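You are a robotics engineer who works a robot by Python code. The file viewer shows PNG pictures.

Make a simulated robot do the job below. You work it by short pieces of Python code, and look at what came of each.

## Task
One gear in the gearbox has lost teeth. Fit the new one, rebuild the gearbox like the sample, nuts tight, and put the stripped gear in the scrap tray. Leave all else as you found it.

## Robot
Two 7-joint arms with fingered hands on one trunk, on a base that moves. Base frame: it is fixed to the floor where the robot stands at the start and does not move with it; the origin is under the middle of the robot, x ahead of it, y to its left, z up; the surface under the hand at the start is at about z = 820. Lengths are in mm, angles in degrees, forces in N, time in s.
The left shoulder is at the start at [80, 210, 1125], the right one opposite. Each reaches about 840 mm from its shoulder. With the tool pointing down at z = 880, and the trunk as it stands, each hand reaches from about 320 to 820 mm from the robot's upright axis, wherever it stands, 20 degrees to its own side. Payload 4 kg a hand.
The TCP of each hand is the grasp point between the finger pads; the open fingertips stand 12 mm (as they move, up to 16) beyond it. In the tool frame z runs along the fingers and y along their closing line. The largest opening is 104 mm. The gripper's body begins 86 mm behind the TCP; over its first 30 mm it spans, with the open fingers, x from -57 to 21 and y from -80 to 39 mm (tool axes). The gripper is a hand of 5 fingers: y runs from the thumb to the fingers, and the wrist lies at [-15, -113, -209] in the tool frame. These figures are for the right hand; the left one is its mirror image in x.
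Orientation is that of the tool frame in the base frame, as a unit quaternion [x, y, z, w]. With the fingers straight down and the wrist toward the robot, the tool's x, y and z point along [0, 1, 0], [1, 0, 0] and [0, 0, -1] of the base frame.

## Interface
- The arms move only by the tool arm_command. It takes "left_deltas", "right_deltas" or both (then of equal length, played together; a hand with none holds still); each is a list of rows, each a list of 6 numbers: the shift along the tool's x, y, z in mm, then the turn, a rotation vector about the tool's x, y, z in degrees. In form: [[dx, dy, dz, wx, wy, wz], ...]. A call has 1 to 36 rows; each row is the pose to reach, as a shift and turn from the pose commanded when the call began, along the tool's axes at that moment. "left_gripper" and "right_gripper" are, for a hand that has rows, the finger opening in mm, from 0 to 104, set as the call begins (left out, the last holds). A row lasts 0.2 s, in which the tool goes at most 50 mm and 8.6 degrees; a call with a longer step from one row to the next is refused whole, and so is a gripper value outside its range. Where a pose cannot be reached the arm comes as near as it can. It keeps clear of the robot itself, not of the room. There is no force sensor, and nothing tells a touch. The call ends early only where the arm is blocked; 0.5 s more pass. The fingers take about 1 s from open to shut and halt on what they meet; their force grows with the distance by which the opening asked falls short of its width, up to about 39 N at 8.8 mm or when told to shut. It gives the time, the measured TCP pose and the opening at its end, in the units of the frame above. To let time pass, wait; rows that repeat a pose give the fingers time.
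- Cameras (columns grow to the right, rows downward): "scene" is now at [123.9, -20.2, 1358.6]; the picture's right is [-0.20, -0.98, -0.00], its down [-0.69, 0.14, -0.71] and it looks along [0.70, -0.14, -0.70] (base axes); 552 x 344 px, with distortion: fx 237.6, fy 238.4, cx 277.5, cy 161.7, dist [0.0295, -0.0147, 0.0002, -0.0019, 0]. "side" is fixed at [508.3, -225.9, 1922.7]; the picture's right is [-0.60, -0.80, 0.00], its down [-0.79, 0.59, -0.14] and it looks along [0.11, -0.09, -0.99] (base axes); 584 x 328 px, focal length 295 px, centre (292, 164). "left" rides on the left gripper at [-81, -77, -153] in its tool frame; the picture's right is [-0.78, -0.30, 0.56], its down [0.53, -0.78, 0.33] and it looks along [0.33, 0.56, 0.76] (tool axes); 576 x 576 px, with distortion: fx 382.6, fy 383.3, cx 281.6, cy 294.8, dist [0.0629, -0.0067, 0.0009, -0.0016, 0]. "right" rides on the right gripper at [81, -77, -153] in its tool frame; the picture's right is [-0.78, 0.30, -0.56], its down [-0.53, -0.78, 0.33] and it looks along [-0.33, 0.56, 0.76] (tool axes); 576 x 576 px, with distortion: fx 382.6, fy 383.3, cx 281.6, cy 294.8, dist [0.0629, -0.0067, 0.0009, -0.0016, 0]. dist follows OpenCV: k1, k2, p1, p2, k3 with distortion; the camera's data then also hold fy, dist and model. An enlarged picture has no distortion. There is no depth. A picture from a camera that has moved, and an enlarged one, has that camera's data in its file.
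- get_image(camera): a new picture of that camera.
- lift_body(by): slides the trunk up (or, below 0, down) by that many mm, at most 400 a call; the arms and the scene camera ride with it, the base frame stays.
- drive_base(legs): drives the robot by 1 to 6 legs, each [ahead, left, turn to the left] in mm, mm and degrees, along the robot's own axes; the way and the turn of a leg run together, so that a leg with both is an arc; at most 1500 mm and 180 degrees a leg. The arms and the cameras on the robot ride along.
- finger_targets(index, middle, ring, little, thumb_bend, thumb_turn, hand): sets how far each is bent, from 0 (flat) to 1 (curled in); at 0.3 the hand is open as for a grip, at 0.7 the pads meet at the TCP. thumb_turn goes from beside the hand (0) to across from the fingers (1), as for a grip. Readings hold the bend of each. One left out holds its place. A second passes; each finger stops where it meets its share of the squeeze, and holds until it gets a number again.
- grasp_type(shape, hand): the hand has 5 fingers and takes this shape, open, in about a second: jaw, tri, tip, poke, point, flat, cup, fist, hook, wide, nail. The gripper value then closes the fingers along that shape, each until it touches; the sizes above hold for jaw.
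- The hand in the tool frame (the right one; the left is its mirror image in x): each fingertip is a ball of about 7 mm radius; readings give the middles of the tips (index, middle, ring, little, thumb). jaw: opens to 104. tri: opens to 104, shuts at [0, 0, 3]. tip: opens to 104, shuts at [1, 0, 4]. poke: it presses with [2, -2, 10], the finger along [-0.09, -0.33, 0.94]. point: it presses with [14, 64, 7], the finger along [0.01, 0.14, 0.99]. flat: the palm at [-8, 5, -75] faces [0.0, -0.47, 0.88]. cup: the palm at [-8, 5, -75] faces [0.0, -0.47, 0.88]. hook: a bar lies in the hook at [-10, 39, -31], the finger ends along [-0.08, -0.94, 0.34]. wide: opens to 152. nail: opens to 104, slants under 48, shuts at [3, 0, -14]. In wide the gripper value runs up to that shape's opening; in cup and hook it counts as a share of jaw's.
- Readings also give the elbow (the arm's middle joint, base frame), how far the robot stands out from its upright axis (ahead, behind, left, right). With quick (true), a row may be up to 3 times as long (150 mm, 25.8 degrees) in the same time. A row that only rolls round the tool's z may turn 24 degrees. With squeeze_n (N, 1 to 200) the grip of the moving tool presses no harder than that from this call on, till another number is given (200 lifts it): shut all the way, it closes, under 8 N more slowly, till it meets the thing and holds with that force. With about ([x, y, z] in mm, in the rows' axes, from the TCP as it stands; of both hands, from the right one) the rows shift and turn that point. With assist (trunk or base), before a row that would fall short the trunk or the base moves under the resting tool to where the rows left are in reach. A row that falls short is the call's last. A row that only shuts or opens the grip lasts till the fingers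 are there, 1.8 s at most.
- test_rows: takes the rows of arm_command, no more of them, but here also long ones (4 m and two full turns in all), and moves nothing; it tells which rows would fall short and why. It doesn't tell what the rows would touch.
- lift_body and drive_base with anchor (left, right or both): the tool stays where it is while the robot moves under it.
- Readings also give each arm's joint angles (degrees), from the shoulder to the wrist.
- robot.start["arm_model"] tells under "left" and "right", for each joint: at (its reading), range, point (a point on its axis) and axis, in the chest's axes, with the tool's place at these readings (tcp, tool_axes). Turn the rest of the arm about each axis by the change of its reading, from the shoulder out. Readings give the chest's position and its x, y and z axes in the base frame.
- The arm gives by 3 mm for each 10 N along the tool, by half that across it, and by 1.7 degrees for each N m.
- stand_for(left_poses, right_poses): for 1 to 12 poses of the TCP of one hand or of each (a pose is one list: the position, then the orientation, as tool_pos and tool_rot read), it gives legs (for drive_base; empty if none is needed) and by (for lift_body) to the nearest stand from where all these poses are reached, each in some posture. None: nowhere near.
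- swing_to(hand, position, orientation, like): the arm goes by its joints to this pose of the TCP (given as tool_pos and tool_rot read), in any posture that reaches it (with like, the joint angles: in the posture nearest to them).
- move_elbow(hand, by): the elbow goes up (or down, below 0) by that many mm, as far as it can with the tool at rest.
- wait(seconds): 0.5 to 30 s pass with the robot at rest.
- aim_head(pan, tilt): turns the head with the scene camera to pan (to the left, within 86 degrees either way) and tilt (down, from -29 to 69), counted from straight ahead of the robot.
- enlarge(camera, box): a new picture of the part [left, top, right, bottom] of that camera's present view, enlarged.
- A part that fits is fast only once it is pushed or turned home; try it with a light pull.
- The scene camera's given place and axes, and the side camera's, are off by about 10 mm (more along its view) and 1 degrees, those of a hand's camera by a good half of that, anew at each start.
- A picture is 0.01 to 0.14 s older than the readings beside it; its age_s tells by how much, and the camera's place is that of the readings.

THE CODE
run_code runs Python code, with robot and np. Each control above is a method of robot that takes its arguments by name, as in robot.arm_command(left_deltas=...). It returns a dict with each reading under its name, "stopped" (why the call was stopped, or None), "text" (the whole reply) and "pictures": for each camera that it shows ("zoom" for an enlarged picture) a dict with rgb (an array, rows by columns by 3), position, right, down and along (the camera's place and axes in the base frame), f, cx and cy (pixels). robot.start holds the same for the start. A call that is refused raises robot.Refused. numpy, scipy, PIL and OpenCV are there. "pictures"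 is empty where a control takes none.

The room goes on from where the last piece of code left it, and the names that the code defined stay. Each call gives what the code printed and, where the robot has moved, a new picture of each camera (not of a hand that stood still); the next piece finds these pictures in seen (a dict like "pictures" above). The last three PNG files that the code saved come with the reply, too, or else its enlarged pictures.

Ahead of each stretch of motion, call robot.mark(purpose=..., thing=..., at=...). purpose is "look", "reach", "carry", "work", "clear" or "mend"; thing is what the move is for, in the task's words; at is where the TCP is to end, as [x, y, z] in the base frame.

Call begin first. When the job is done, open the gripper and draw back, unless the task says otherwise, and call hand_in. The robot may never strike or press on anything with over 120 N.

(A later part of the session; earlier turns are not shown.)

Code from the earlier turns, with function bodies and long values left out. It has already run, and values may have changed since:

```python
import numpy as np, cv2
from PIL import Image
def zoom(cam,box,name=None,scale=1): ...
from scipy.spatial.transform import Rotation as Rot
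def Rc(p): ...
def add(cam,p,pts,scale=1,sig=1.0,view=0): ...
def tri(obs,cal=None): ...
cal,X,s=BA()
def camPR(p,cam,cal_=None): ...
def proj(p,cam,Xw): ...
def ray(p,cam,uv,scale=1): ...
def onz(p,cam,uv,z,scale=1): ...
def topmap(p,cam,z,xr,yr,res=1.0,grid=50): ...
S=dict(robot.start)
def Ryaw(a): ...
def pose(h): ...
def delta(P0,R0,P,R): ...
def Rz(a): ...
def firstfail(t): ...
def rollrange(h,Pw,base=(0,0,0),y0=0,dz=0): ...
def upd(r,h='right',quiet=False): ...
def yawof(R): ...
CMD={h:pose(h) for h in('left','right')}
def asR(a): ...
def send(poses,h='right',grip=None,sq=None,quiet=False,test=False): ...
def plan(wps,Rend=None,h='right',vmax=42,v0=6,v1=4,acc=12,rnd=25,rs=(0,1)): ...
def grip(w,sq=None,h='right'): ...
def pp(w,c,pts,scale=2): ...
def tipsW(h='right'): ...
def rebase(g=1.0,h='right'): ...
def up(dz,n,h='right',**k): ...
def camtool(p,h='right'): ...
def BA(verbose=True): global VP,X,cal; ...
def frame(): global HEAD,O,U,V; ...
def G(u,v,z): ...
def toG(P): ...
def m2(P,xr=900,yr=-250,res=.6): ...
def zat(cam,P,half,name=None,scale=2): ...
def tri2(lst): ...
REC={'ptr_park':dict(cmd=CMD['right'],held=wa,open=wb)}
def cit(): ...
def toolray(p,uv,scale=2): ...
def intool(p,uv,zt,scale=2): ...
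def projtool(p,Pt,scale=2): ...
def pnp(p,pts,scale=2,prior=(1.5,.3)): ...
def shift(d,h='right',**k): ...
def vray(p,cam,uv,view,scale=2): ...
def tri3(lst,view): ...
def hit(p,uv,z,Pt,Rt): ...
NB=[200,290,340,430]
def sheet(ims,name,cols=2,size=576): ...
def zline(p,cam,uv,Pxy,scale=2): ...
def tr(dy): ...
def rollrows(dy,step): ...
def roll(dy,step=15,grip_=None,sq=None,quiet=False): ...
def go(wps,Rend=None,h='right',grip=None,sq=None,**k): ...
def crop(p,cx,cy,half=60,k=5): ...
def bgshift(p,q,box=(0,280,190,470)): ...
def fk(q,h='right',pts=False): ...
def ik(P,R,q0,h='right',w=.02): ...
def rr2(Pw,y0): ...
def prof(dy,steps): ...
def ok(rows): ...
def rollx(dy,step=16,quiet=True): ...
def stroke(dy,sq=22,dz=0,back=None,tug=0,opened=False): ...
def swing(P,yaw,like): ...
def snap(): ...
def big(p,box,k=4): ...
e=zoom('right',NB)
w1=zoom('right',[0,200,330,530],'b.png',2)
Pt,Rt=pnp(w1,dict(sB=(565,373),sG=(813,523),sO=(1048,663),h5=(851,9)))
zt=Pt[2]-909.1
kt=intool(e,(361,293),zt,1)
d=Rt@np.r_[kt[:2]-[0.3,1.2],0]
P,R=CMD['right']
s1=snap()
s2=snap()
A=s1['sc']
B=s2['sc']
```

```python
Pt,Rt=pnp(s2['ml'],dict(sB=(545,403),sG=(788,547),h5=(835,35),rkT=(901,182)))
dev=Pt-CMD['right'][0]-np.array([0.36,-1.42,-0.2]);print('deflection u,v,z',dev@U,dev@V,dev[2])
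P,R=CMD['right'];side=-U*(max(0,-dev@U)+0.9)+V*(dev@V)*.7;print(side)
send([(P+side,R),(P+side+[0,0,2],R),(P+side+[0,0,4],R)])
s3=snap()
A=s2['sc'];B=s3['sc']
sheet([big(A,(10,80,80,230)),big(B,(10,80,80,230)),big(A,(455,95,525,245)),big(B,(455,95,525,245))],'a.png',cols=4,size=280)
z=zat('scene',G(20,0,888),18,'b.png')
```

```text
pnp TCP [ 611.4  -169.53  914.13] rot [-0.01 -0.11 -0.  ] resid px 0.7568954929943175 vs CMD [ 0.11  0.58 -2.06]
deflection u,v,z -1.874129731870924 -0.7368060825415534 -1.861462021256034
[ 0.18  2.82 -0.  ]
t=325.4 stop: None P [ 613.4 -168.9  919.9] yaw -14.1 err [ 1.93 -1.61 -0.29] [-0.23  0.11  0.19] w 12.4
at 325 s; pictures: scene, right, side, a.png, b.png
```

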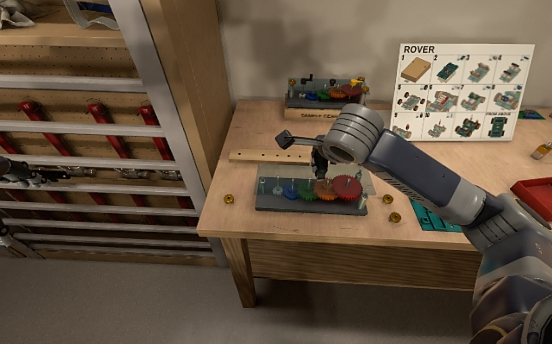

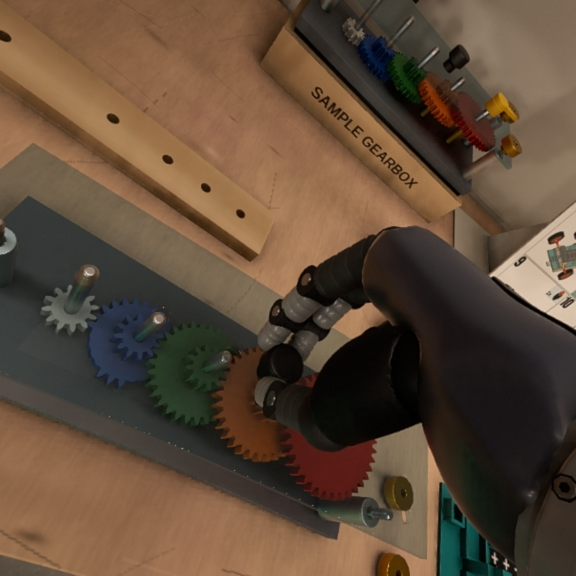

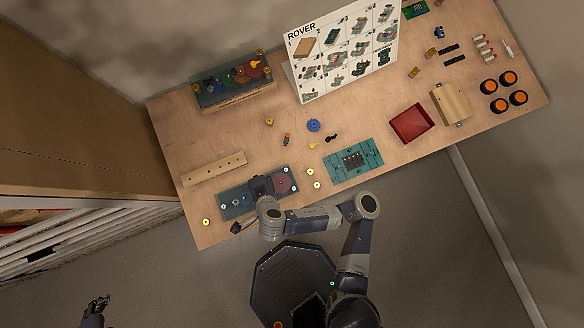

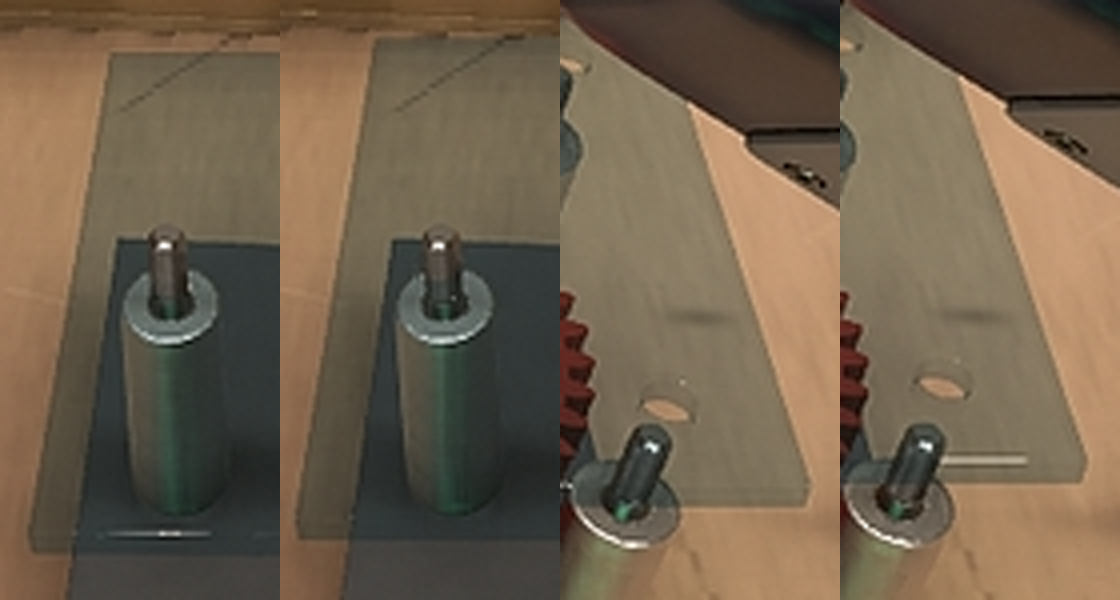

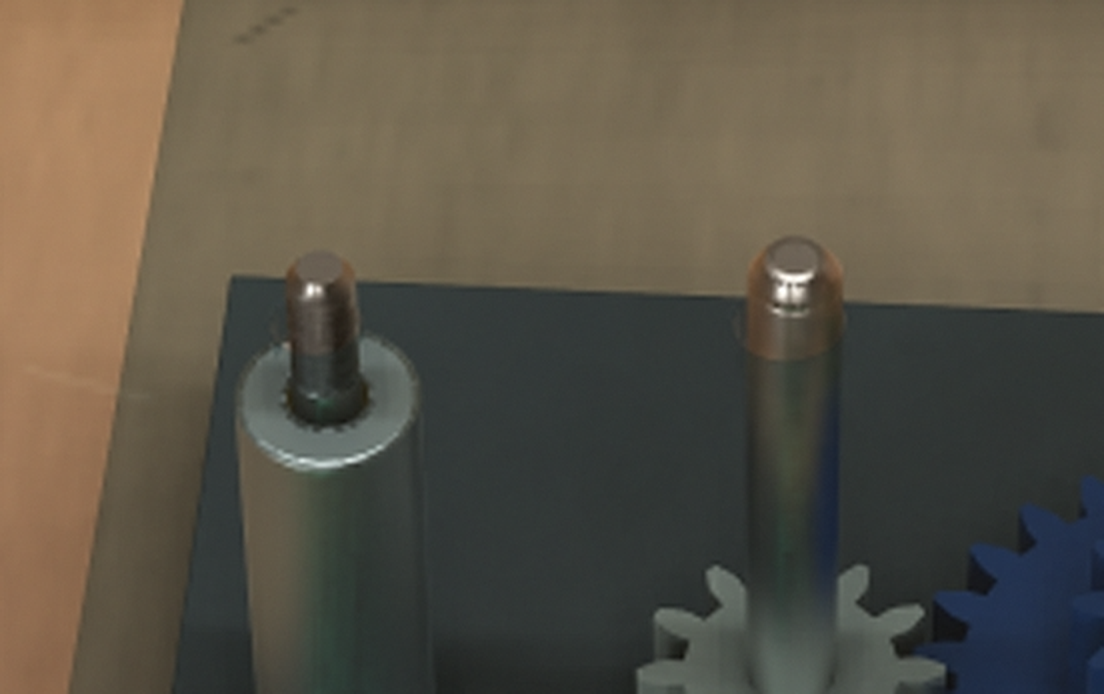

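```python
P,R=CMD['right'];side=U*0.7
send([(P+side+[0,0,z],R) for z in (1,4,7,10,13,17,22,28)])
s4=snap();print(S['right_fingertips'])
w3=zoom('scene',[245,140,390,220],'b.png',2)
sheet([s3['tl'],s4['tl'],s3['br'],s4['br'],s3['nb'],s4['nb']],'a.png',cols=6,size=192)
```

```text
t=327.4 stop: None P [ 612.8 -169.3  948.8] yaw -14.1 err [ 1.5  -1.33  0.61] [-0.23  0.11  0.19] w 12.0
[[8.4, 12.2, 4.2], [-8.7, 13.5, 4.0], [-23.9, -5.2, -65.9], [-37.3, -4.7, -70.6], [-1.3, -14.3, 3.0]]
at 327 s; pictures: scene, right, side, b.png, a.png
```

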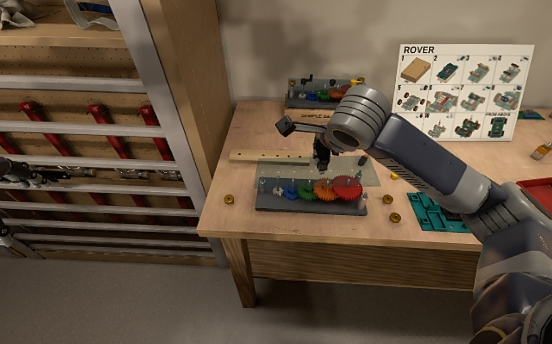

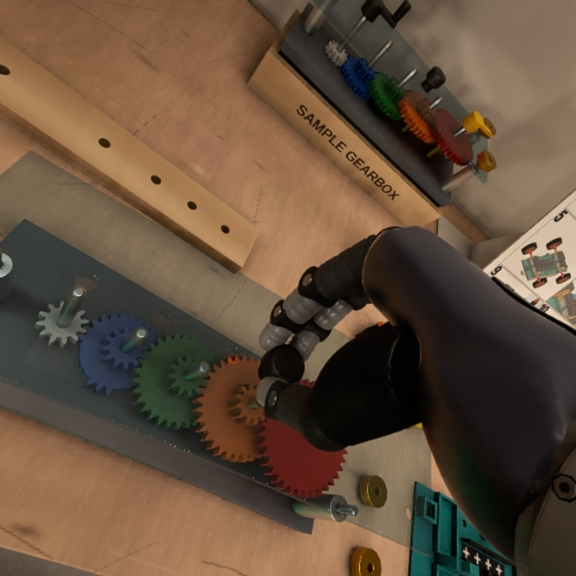

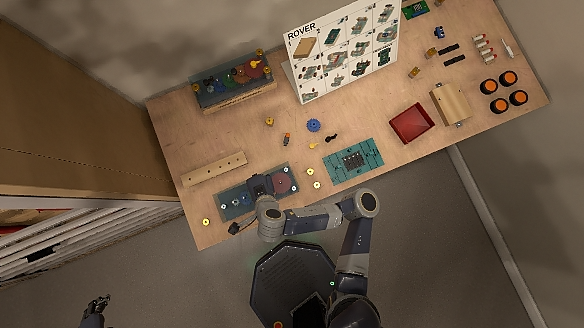

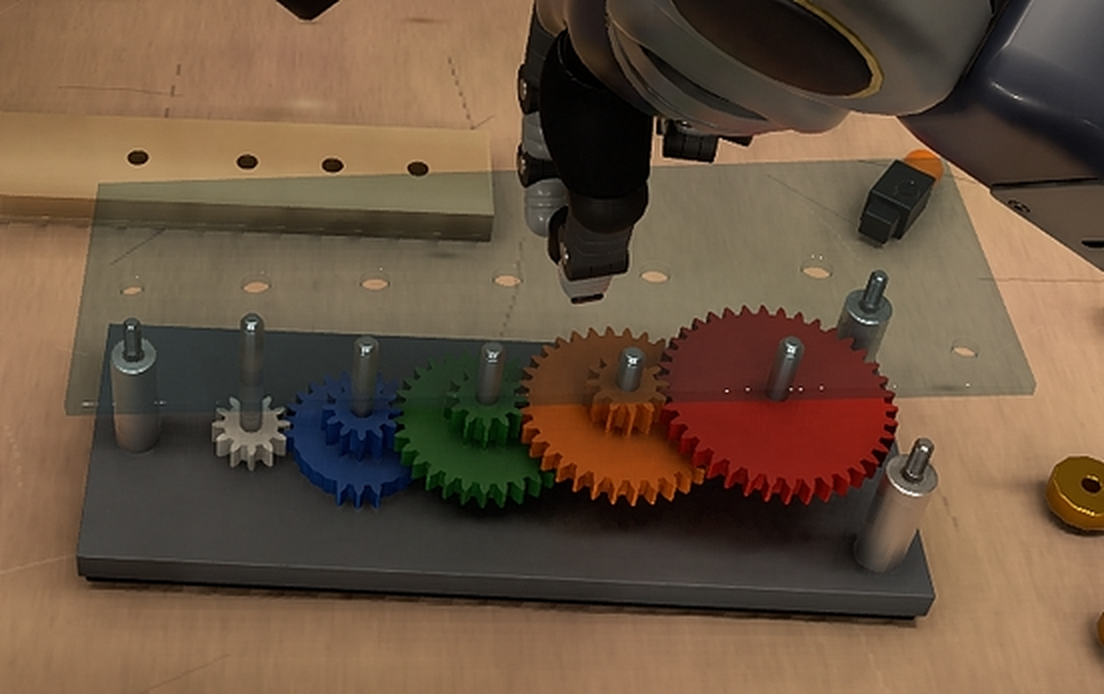

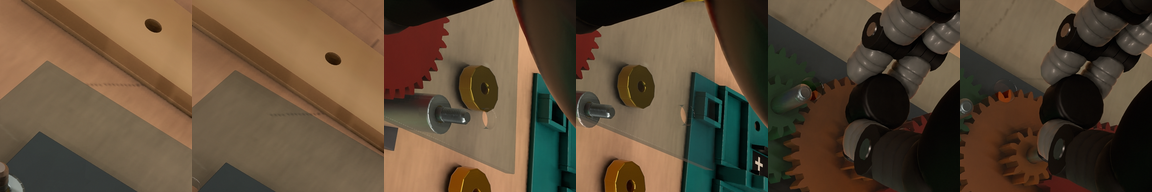

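```python
T=G(96,143,860.5)
robot.mark(purpose='carry',thing='gearbox cover',at=list(T))
P=CMD['right'][0]
go([P+V*35+[0,0,12],G(96,143,955),G(96,143,885)],vmax=30,v0=5,v1=6,acc=6,rnd=35)
w3=zoom('scene',[215,120,375,210],'b.png',2);pp(w3,'scene',X)
print(S['right_fingertips'])
```

```text
t=329.9 stop: None P [ 763.9 -161.5  884.3] yaw -14.1 err [ 2.09 -0.66 -0.7 ] [-0.23  0.11  0.19] w 12.8
scene {'bNR': [1055.0, 677.0], 'cFL': [300.0, 347.0], 'cFR': [1031.0, 376.0], 'crank': [436.0, 414.0], 'h1': [168.0, 271.0], 'h2': [332.0, 278.0], 'h3': [431.0, 282.0], 'h4': [508.0, 285.0], 'h5': [586.0, 288.0], 'handle': [508.0, 384.0], 'knob': [722.0, 427.0], 'mot': [945.0, 102.0], 'nutF': [1006.0, 381.0], 'nutL': [326.0, 424.0], 'nutN': [1048.0, 534.0], 'ptr': [929.0, 435.0], 'rkB': [652.0, 354.0], 'rkF': [651.0, 254.0], 'rkT': [655.0, 330.0], 'sB': [540.0, 445.0], 'sG': [655.0, 451.0], 'sO': [782.0, 456.0], 'sR': [927.0, 448.0]}
[[9.6, 11.3, 3.0], [-8.7, 13.5, 4.0], [-23.9, -5.2, -65.9], [-37.3, -4.7, -70.6], [-0.5, -15.0, 3.5]]
at 330 s; pictures: scene, right, side, b.png
```

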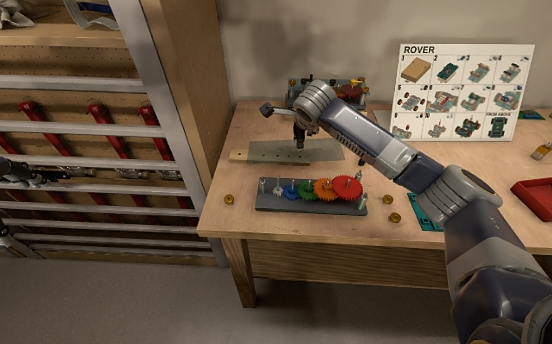

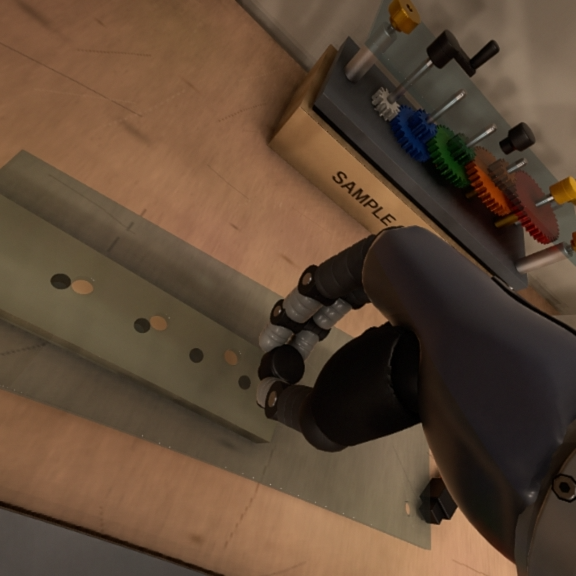

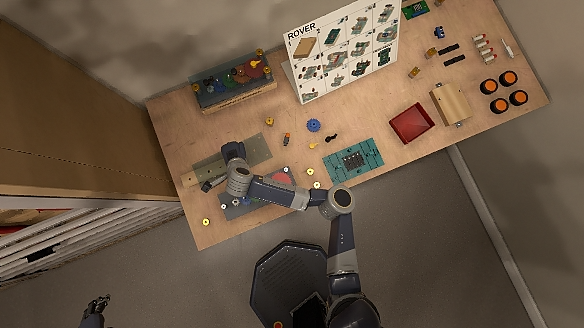

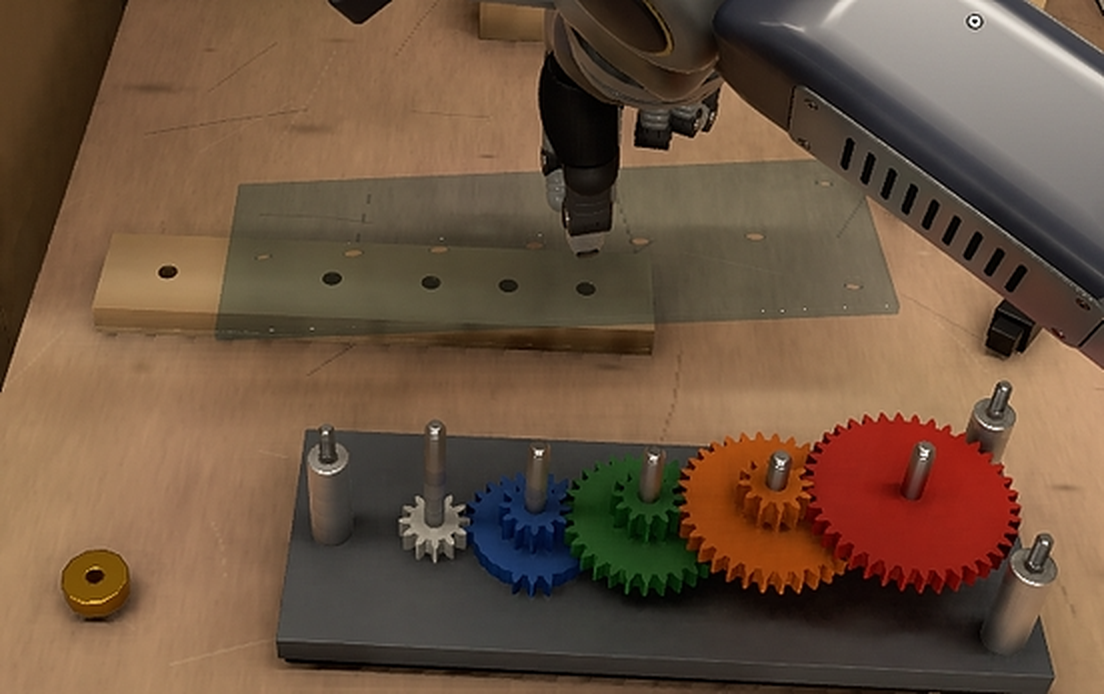

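```python
go([G(97.5,143,860.3)],vmax=6,v0=5,v1=2.5,acc=3)
wa=zoom('scene',[215,120,375,210],'a.png',2)
print(S['right_fingertips'])
```

```text
t=331.2 stop: None P [ 763.3 -163.9  860.8] yaw -14.1 err [ 1.86 -1.61  0.5 ] [-0.23  0.11  0.19] w 12.8
[[9.6, 11.3, 3.0], [-8.7, 13.5, 4.0], [-23.9, -5.2, -65.9], [-37.3, -4.7, -70.6], [-0.5, -15.0, 3.5]]
at 331 s; pictures: scene, right, side, a.png
```

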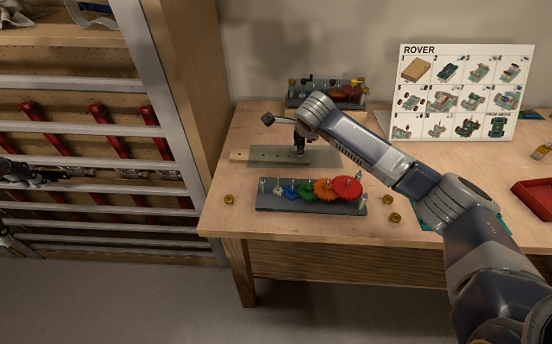

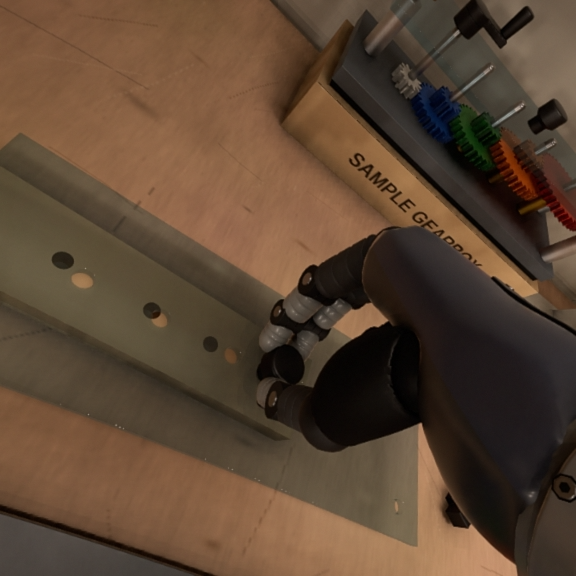

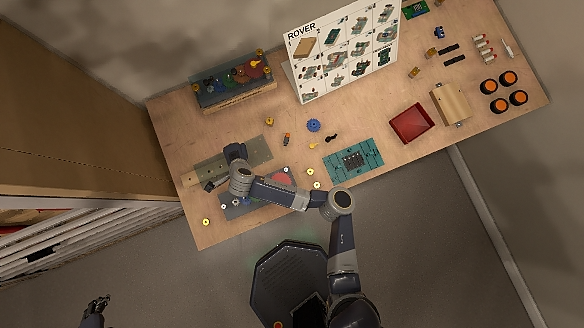

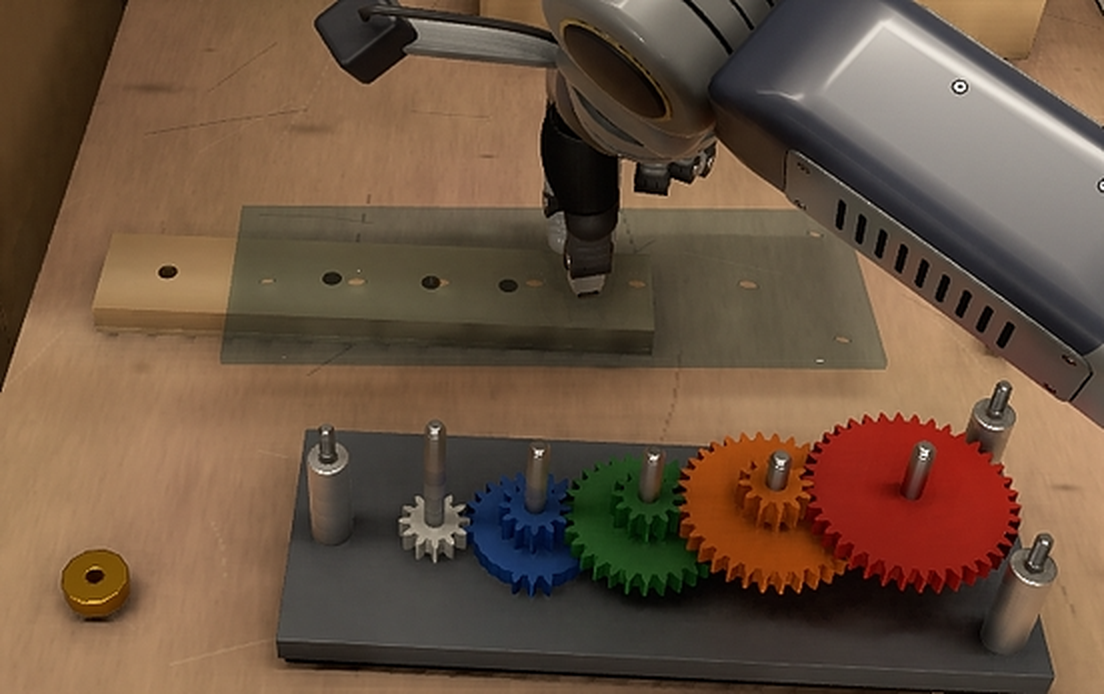

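```python
robot.mark(purpose='clear',thing='gearbox cover',at=list(G(97,143,920)))
grip(36)
REC['cover_park']=dict(cmd=CMD['right'],nb=zoom('right',NB))
robot.mark(purpose='reach',thing='red output gear',at=list(G(215.6,0,875)))
P=CMD['right'][0]
go([P+[0,0,60],G(200,20,940),G(215.6,0,915)],HEAD,grip=98,rnd=35,v1=6)
print(S['right_fingertips'])
w1=zoom('right',[90,220,390,520],'a.png',2);pp(w1,'right',X)
w3=zoom('scene',[215,120,375,210],'b.png',2)
```

```text
t=332.9 stop: None P [ 762.  -164.9  859.7] yaw -14.1 err [ 0.56 -2.61 -0.6 ] [-0.23  0.11  0.19] w 34.8
 tips [8.9, 25.0, 3.6] [-9.4, 25.7, 3.1] [0.0, -26.2, 3.7]
t=335.2 stop: None P [ 595.7 -243.8  916.7] yaw -14.1 err [ 1.93 -2.25  1.7 ] [-0.09 -0.07  0.19] w 94.0
[[9.2, 56.1, 3.5], [-7.4, 55.8, 3.6], [-25.8, -6.9, -55.0], [-35.9, -7.8, -61.4], [-0.3, -56.5, 2.2]]
right {'bNR': [621.0, 1092.0], 'cFR': [951.0, 484.0], 'knob': [219.0, 302.0], 'nutF': [914.0, 499.0], 'nutN': [798.0, 955.0], 'ptr': [699.0, 584.0], 'sG': [18.0, 243.0], 'sO': [345.0, 429.0], 'sR': [677.0, 596.0]}
at 335 s; pictures: scene, right, side, a.png, b.png
```

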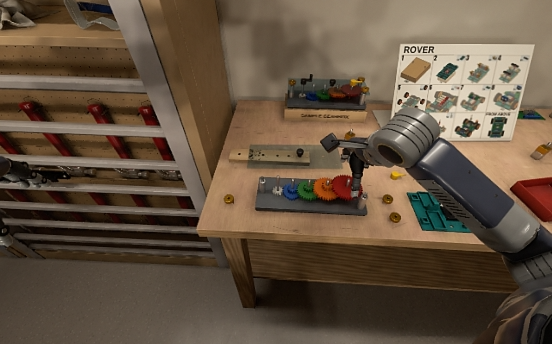

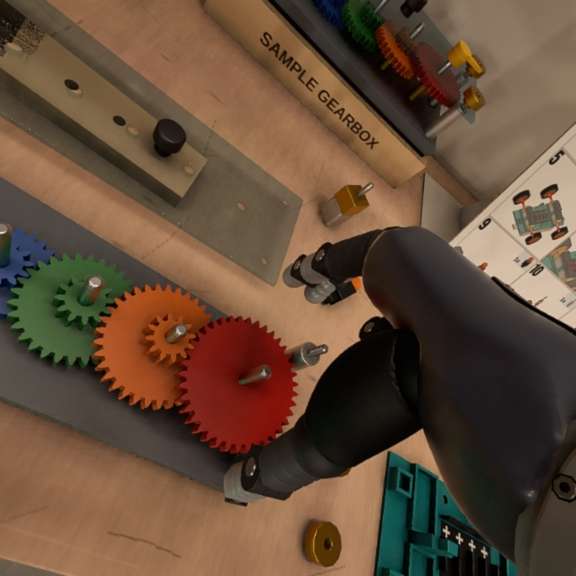

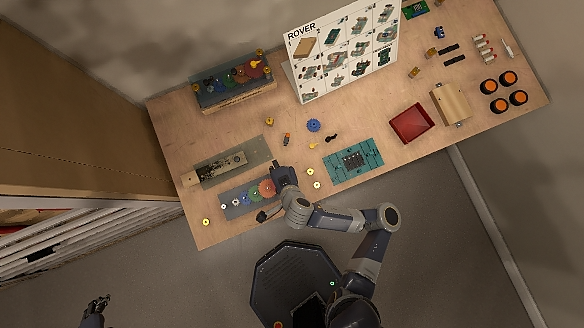

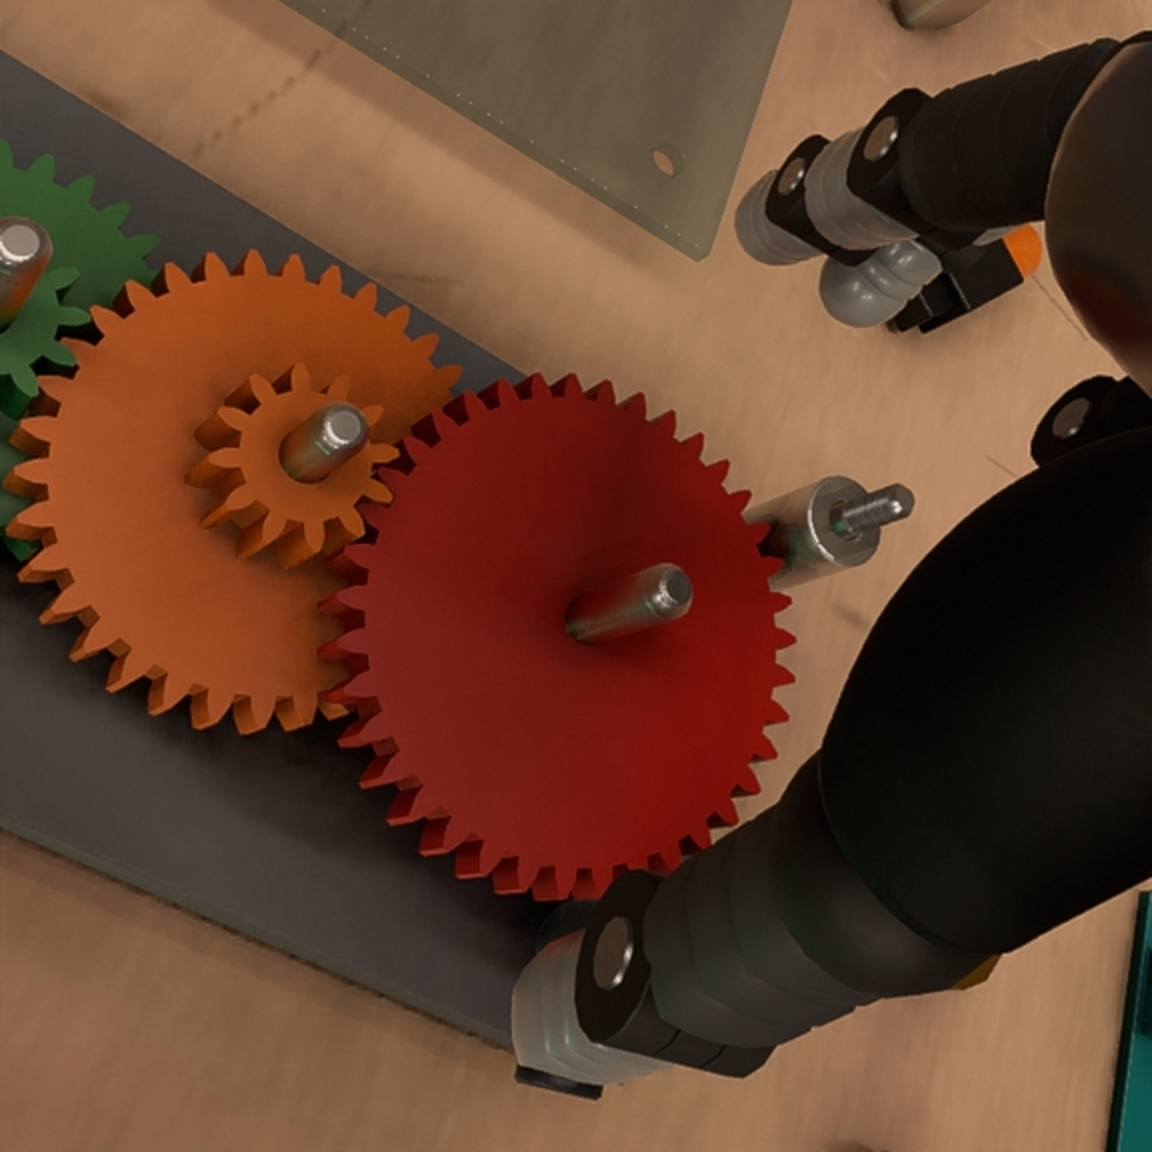

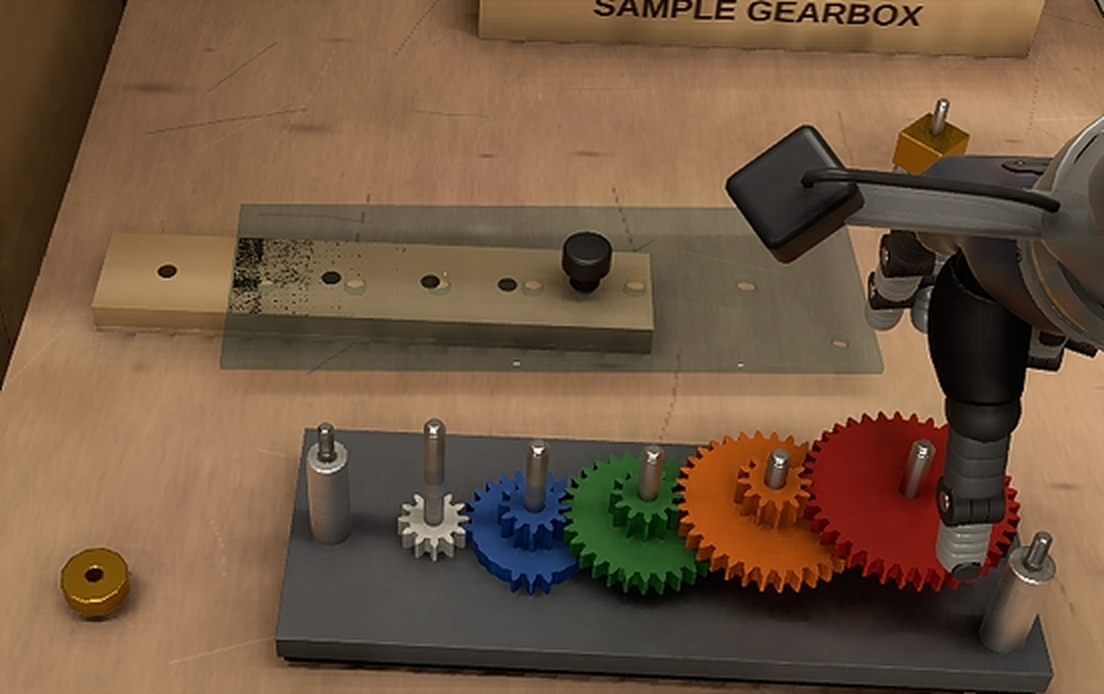

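```python
from scipy.ndimage import map_coordinates, gaussian_filter
from scipy.optimize import minimize
def gearpts(N,bl=0.5,ra=2.0,rf=2.5,m=2.0):
    rp=N*m/2;rb=rp*np.cos(np.radians(20));inv=lambda a:np.tan(a)-a
    def half(r):
        r=np.maximum(r,rb);return (np.pi*m/2-bl)/2/rp+inv(np.radians(20))-inv(np.arccos(rb/r))
    rs=np.linspace(rp-rf,rp+ra,7);h=half(rs);P=[]
    for k in range(N):
        a=2*np.pi*k/N
        pol=[(r,a-x) for r,x in zip(rs,h)]+[(rs[-1],a)]+[(r,a+x) for r,x in zip(rs[::-1],h[::-1])]+[(rs[0],a+h[0]+t*(2*np.pi/N-2*h[0])) for t in (.3,.7)]
        P+=[(r*np.cos(t),r*np.sin(t)) for r,t in pol]
    return np.array(P)
def loop(P2,z):
    P=np.c_[P2,np.full(len(P2),z)];T=np.roll(P,-1,0)-np.roll(P,1,0);return P,T/np.linalg.norm(T,axis=1)[:,None]
def circ(r,z,n=40): a=np.linspace(0,2*np.pi,n,endpoint=False);return loop(np.c_[r*np.cos(a),r*np.sin(a)],z)
def cat(*L): return np.concatenate([l[0] for l in L]),np.concatenate([l[1] for l in L])
class View:
    def __init__(s,p,P,R):
        s.p=p;s.P=np.array(P);s.R=R;s.g={}
    def proj(s,W):
        q=(np.atleast_2d(W)-s.P)@s.R;return np.c_[q[:,0]/q[:,2]*s.p['f']+s.p['cx'],q[:,1]/q[:,2]*s.p['f']+s.p['cy']]
    def grad(s,sg):
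        if sg not in s.g:
            im=np.sqrt(s.p['rgb'].astype(np.float32)/255)*100
            s.g[sg]=[(gaussian_filter(im[...,c],sg,order=(0,1))*sg,gaussian_filter(im[...,c],sg,order=(1,0))*sg) for c in range(3)]
        return s.g[sg]
    def score(s,W,T,sg,cap=3.0):
        a=s.proj(W);t=s.proj(W+.1*T)-a;t/=np.linalg.norm(t,axis=1)[:,None]+1e-9
        e=0
        for gx,gy in s.grad(sg):
            e=e+(map_coordinates(gx,[a[:,1],a[:,0]],order=1)*t[:,1]-map_coordinates(gy,[a[:,1],a[:,0]],order=1)*t[:,0])**2
        return np.log1p(np.sqrt(e)/cap*3).mean()
    def hit(s,uv,z,scale=1):
        u=(uv[0]+.5)/scale-.5;v=(uv[1]+.5)/scale-.5
        d=s.R@np.array([(u-s.p['cx'])/s.p['f'],(v-s.p['cy'])/s.p['f'],1]);return s.P+d*(z-s.P[2])/d[2]
def vworld(p,cam): return View(p,*camPR(p,cam))
def vhand(p,Pt,Rt): t,Q=cit();return View(p,Pt+Rt@t,Rt@Q)
def place(M,x):
    # x: position(3), phase deg, tilt about base x, y deg
    R=Rot.from_rotvec(np.radians([x[4],x[5],0])).as_matrix()@Rz(x[3]);return M[0]@R.T+x[:3],M[1]@R.T
def fit(views,M,x0,free=(0,1,3),sgs=(3,1.5,.9),phase=None,verbose=True):
    x=np.array(x0,float);free=list(free);sc=np.array([1,1,1,1.5,2,2])
    f=lambda x,sg:sum(v.score(*place(M,x),sg) for v in views)
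    if phase:
        best=(-1,None)
        for dx in(-1,0,1):
          for dy in(-1,0,1):
            for ph in np.arange(0,phase,phase/8):
                y=x+[dx,dy,0,ph,0,0];s_=f(y,2)
                if s_>best[0]:best=(s_,y)
        x=best[1];sgs=sgs[1:]
    for sg in sgs:
        def c(d):
            y=x.copy();y[free]+=d*sc[free];return -f(y,sg)
        n=len(free);r=minimize(c,np.zeros(n),method='Nelder-Mead',options=dict(initial_simplex=np.r_[np.zeros((1,n)),np.eye(n)*.25*sg],xatol=.01,fatol=1e-5,maxfev=250*n))
        x[free]+=r.x*sc[free]
    if verbose: print('fit G',toG(x[:3]),'phase %.2f'%x[3],'tilt',x[4:],'score %.3f'%-r.fun)
    return x
def overlay(v,items,name=None,k=2,box=None):
    im=cv2.resize(v.p['rgb'],None,fx=k,fy=k,interpolation=cv2.INTER_CUBIC).copy()
    for W in items:
        for a in (v.proj(W)+.5)*k-.5: cv2.circle(im,(int(round(a[0]*8)),int(round(a[1]*8))),7,(255,255,255),-1,cv2.LINE_AA,3)
    if box: im=im[box[1]:box[3],box[0]:box[2]]
    if name: Image.fromarray(im).save(name)
    return im
X['stF']=np.r_[X['nutF'][:2],898.5];X['stN']=np.r_[X['nutN'][:2],898.3];X['stL']=np.r_[X['nutL'][:2],898.3];X['sI']=G(39.9,0,903.2)
Pt,Rt=pnp(w1,dict(sG=(18,241),sO=(345,424),stF=(903,498)))
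v=vhand(w1,Pt,Rt);vs=vworld(w3,'scene')
xr=fit([v],loop(gearpts(38),0),[*G(215.6,0,875.5),0,0,0],phase=360/38);xr=fit([v],loop(gearpts(38),0),xr,free=(0,1,2,3),sgs=(1.5,.9))
xr=fit([v,vs],loop(gearpts(38),0),xr,free=(0,1,2,3),sgs=(1.5,.9))
xo=fit([v],loop(gearpts(34),0),[*G(165.5,0,866.5),0,0,0],phase=360/34);xo=fit([v,vs],loop(gearpts(34),0),xo,free=(0,1,2,3),sgs=(1.5,.9))
xp=fit([v],loop(gearpts(12),0),[*G(165.5,0,876.5),0,0,0],phase=30);xp=fit([v,vs],loop(gearpts(12),0),xp,free=(0,1,2,3),sgs=(1.5,.9))
overlay(v,[place(loop(gearpts(38),0),xr)[0],place(loop(gearpts(34),0),xo)[0],place(loop(gearpts(12),0),xp)[0]],'a.png',k=3,box=(0,350,1250,1400));
```

```text
pnp TCP [ 593.56 -241.92  915.33] rot [ 0.1   0.04 -0.11] resid px 1.2611991030324816 vs CMD [-0.2  -0.37  0.33]
fit G [216.     0.68 875.5 ] phase 3.02 tilt [0. 0.] score 2.332
fit G [215.7    0.39 876.23] phase 3.02 tilt [0. 0.] score 2.357
fit G [215.4    0.17 876.87] phase 3.02 tilt [0. 0.] score 4.582
fit G [165.72   0.44 866.5 ] phase 9.14 tilt [0. 0.] score 1.856
fit G [165.64   0.33 866.86] phase 9.14 tilt [0. 0.] score 3.755
fit G [166.1    1.21 876.5 ] phase 17.91 tilt [0. 0.] score 2.255
fit G [165.62   0.15 879.12] phase 17.85 tilt [0. 0.] score 4.562
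at 335 s; pictures: a.png
```

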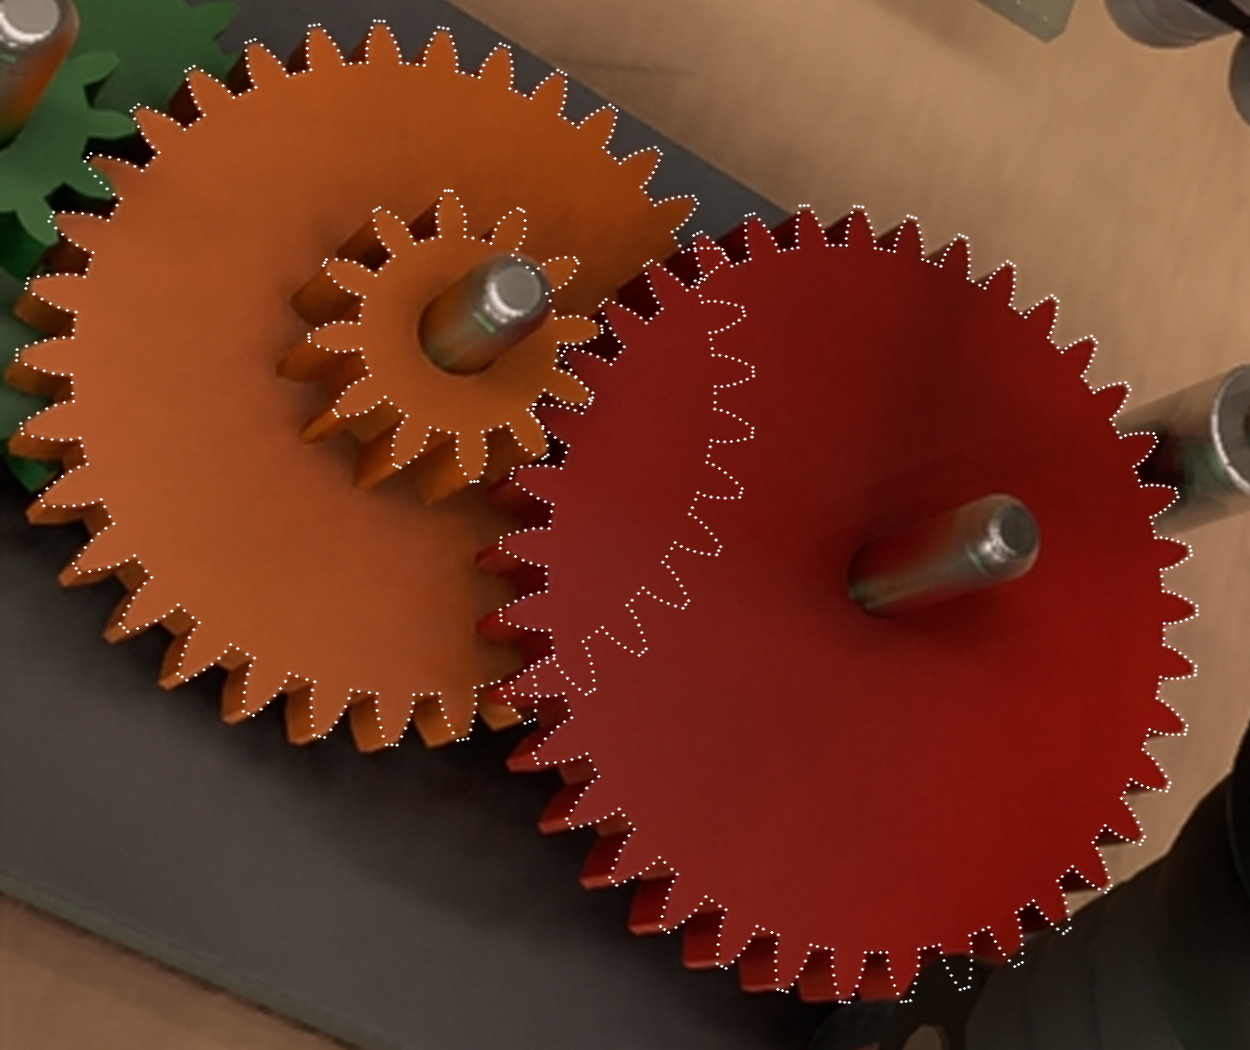

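```python
def c(p): return -(v.score(*place(loop(gearpts(38,*p),0),xr),.9)+v.score(*place(loop(gearpts(34,*p),0),xo),.9)+v.score(*place(loop(gearpts(12,*p),0),xp),.9))
r=minimize(c,[.5,2,2.5],method='Nelder-Mead');print(r.x,r.fun,c([.5,2,2.5]));TP=tuple(r.x)
sc=[v.score(*place(loop(gearpts(38,*TP),-h),xr),.9) for h in np.arange(5,10,.5)];print(np.round(sc,2))
REC['phase0']=dict(red=xr,owheel=xo,opin=xp)
T=G(215.7,0.3,876.3)
go([T],vmax=12,acc=6,v1=3)
w1=zoom('right',[130,200,430,500],'a.png',2);pp(w1,'right',X)
```

```text
[0.5  1.55 2.38] -6.675241930853961 -6.409726592105884
[1.09 1.09 1.07 1.04 1.04 1.01 0.96 0.9  0.87 0.84]
t=336.5 stop: None P [ 596.5 -243.4  876.8] yaw -14.1 err [ 2.47 -1.68  0.5 ] [-0.23  0.11  0.19] w 94.0
right {'cFR': [961.0, 503.0], 'knob': [180.0, 252.0], 'nutF': [937.0, 514.0], 'nutN': [843.0, 1033.0], 'ptr': [725.0, 600.0], 'sO': [315.0, 416.0], 'sR': [694.0, 615.0], 'stF': [923.0, 519.0], 'stN': [826.0, 1033.0]}
at 337 s; pictures: scene, right, side, a.png
```

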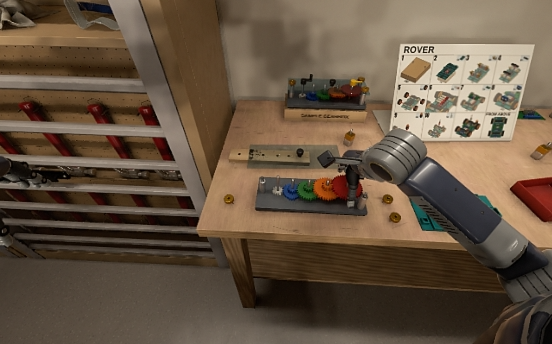

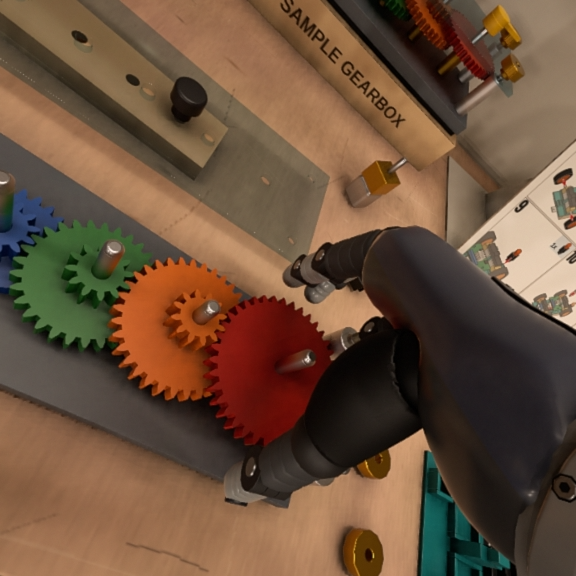

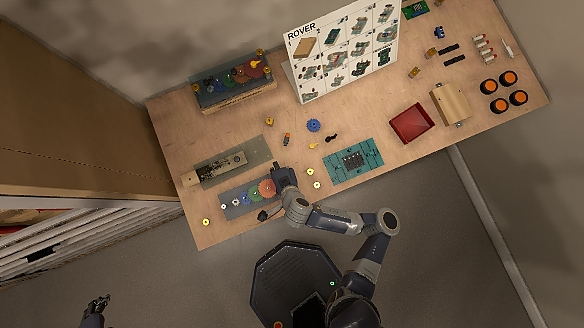

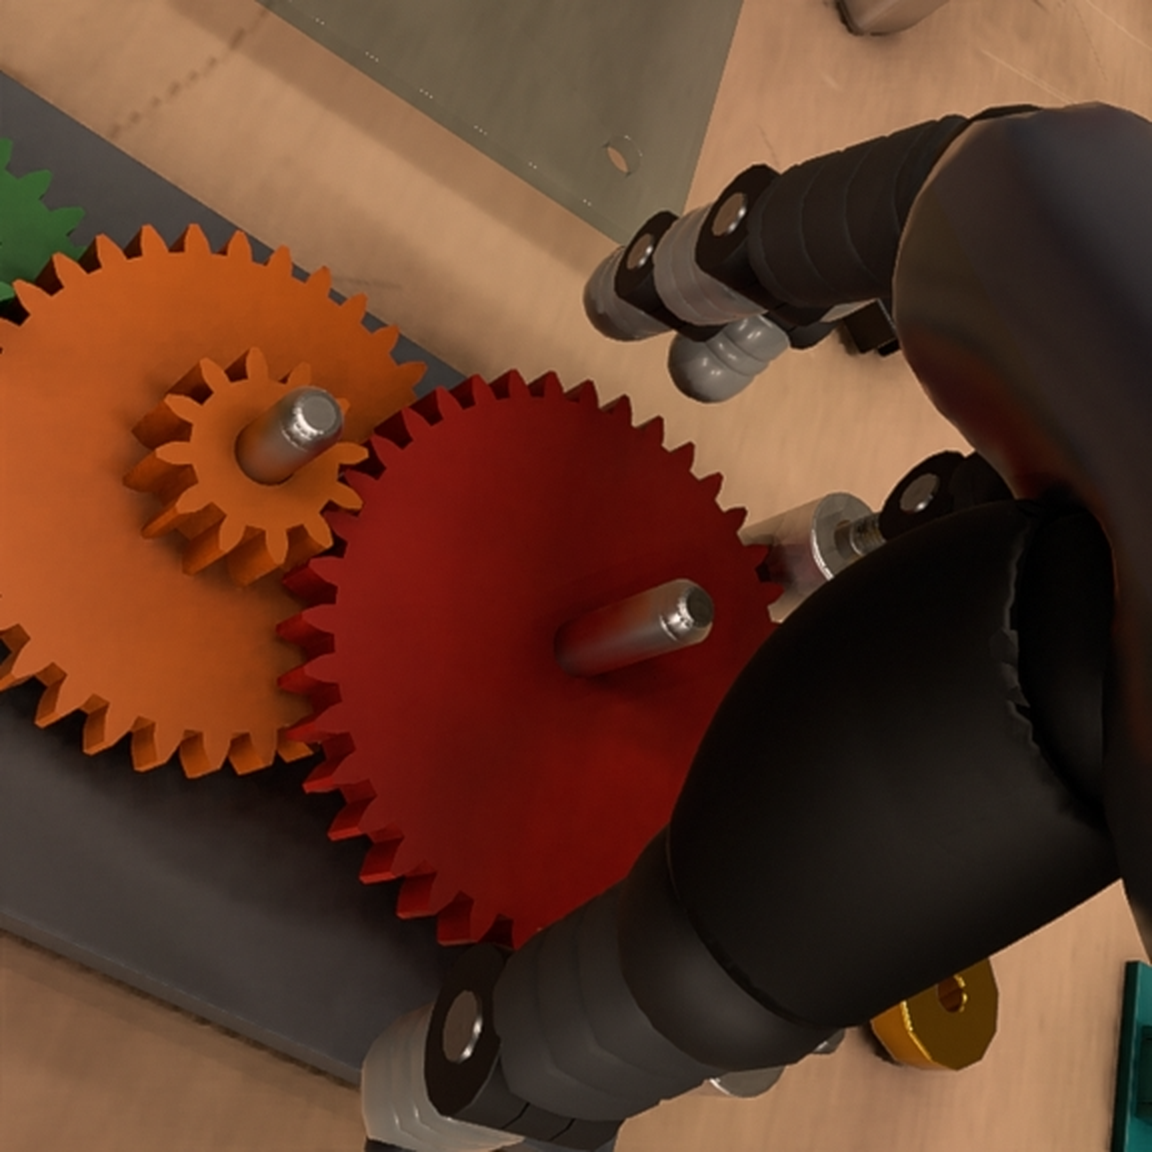

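```python
import inspect
a=zoom('right',[130,200,430,500],'a.png',2)
b=zoom('scene',[230,130,400,236],'b.png',2)
s=robot.get_image(camera='side')['pictures']['side'];Image.fromarray(s['rgb']).resize((1168,656),Image.LANCZOS).save('c.png')
```

```text
at 337 s; pictures: a.png, b.png, c.png
```

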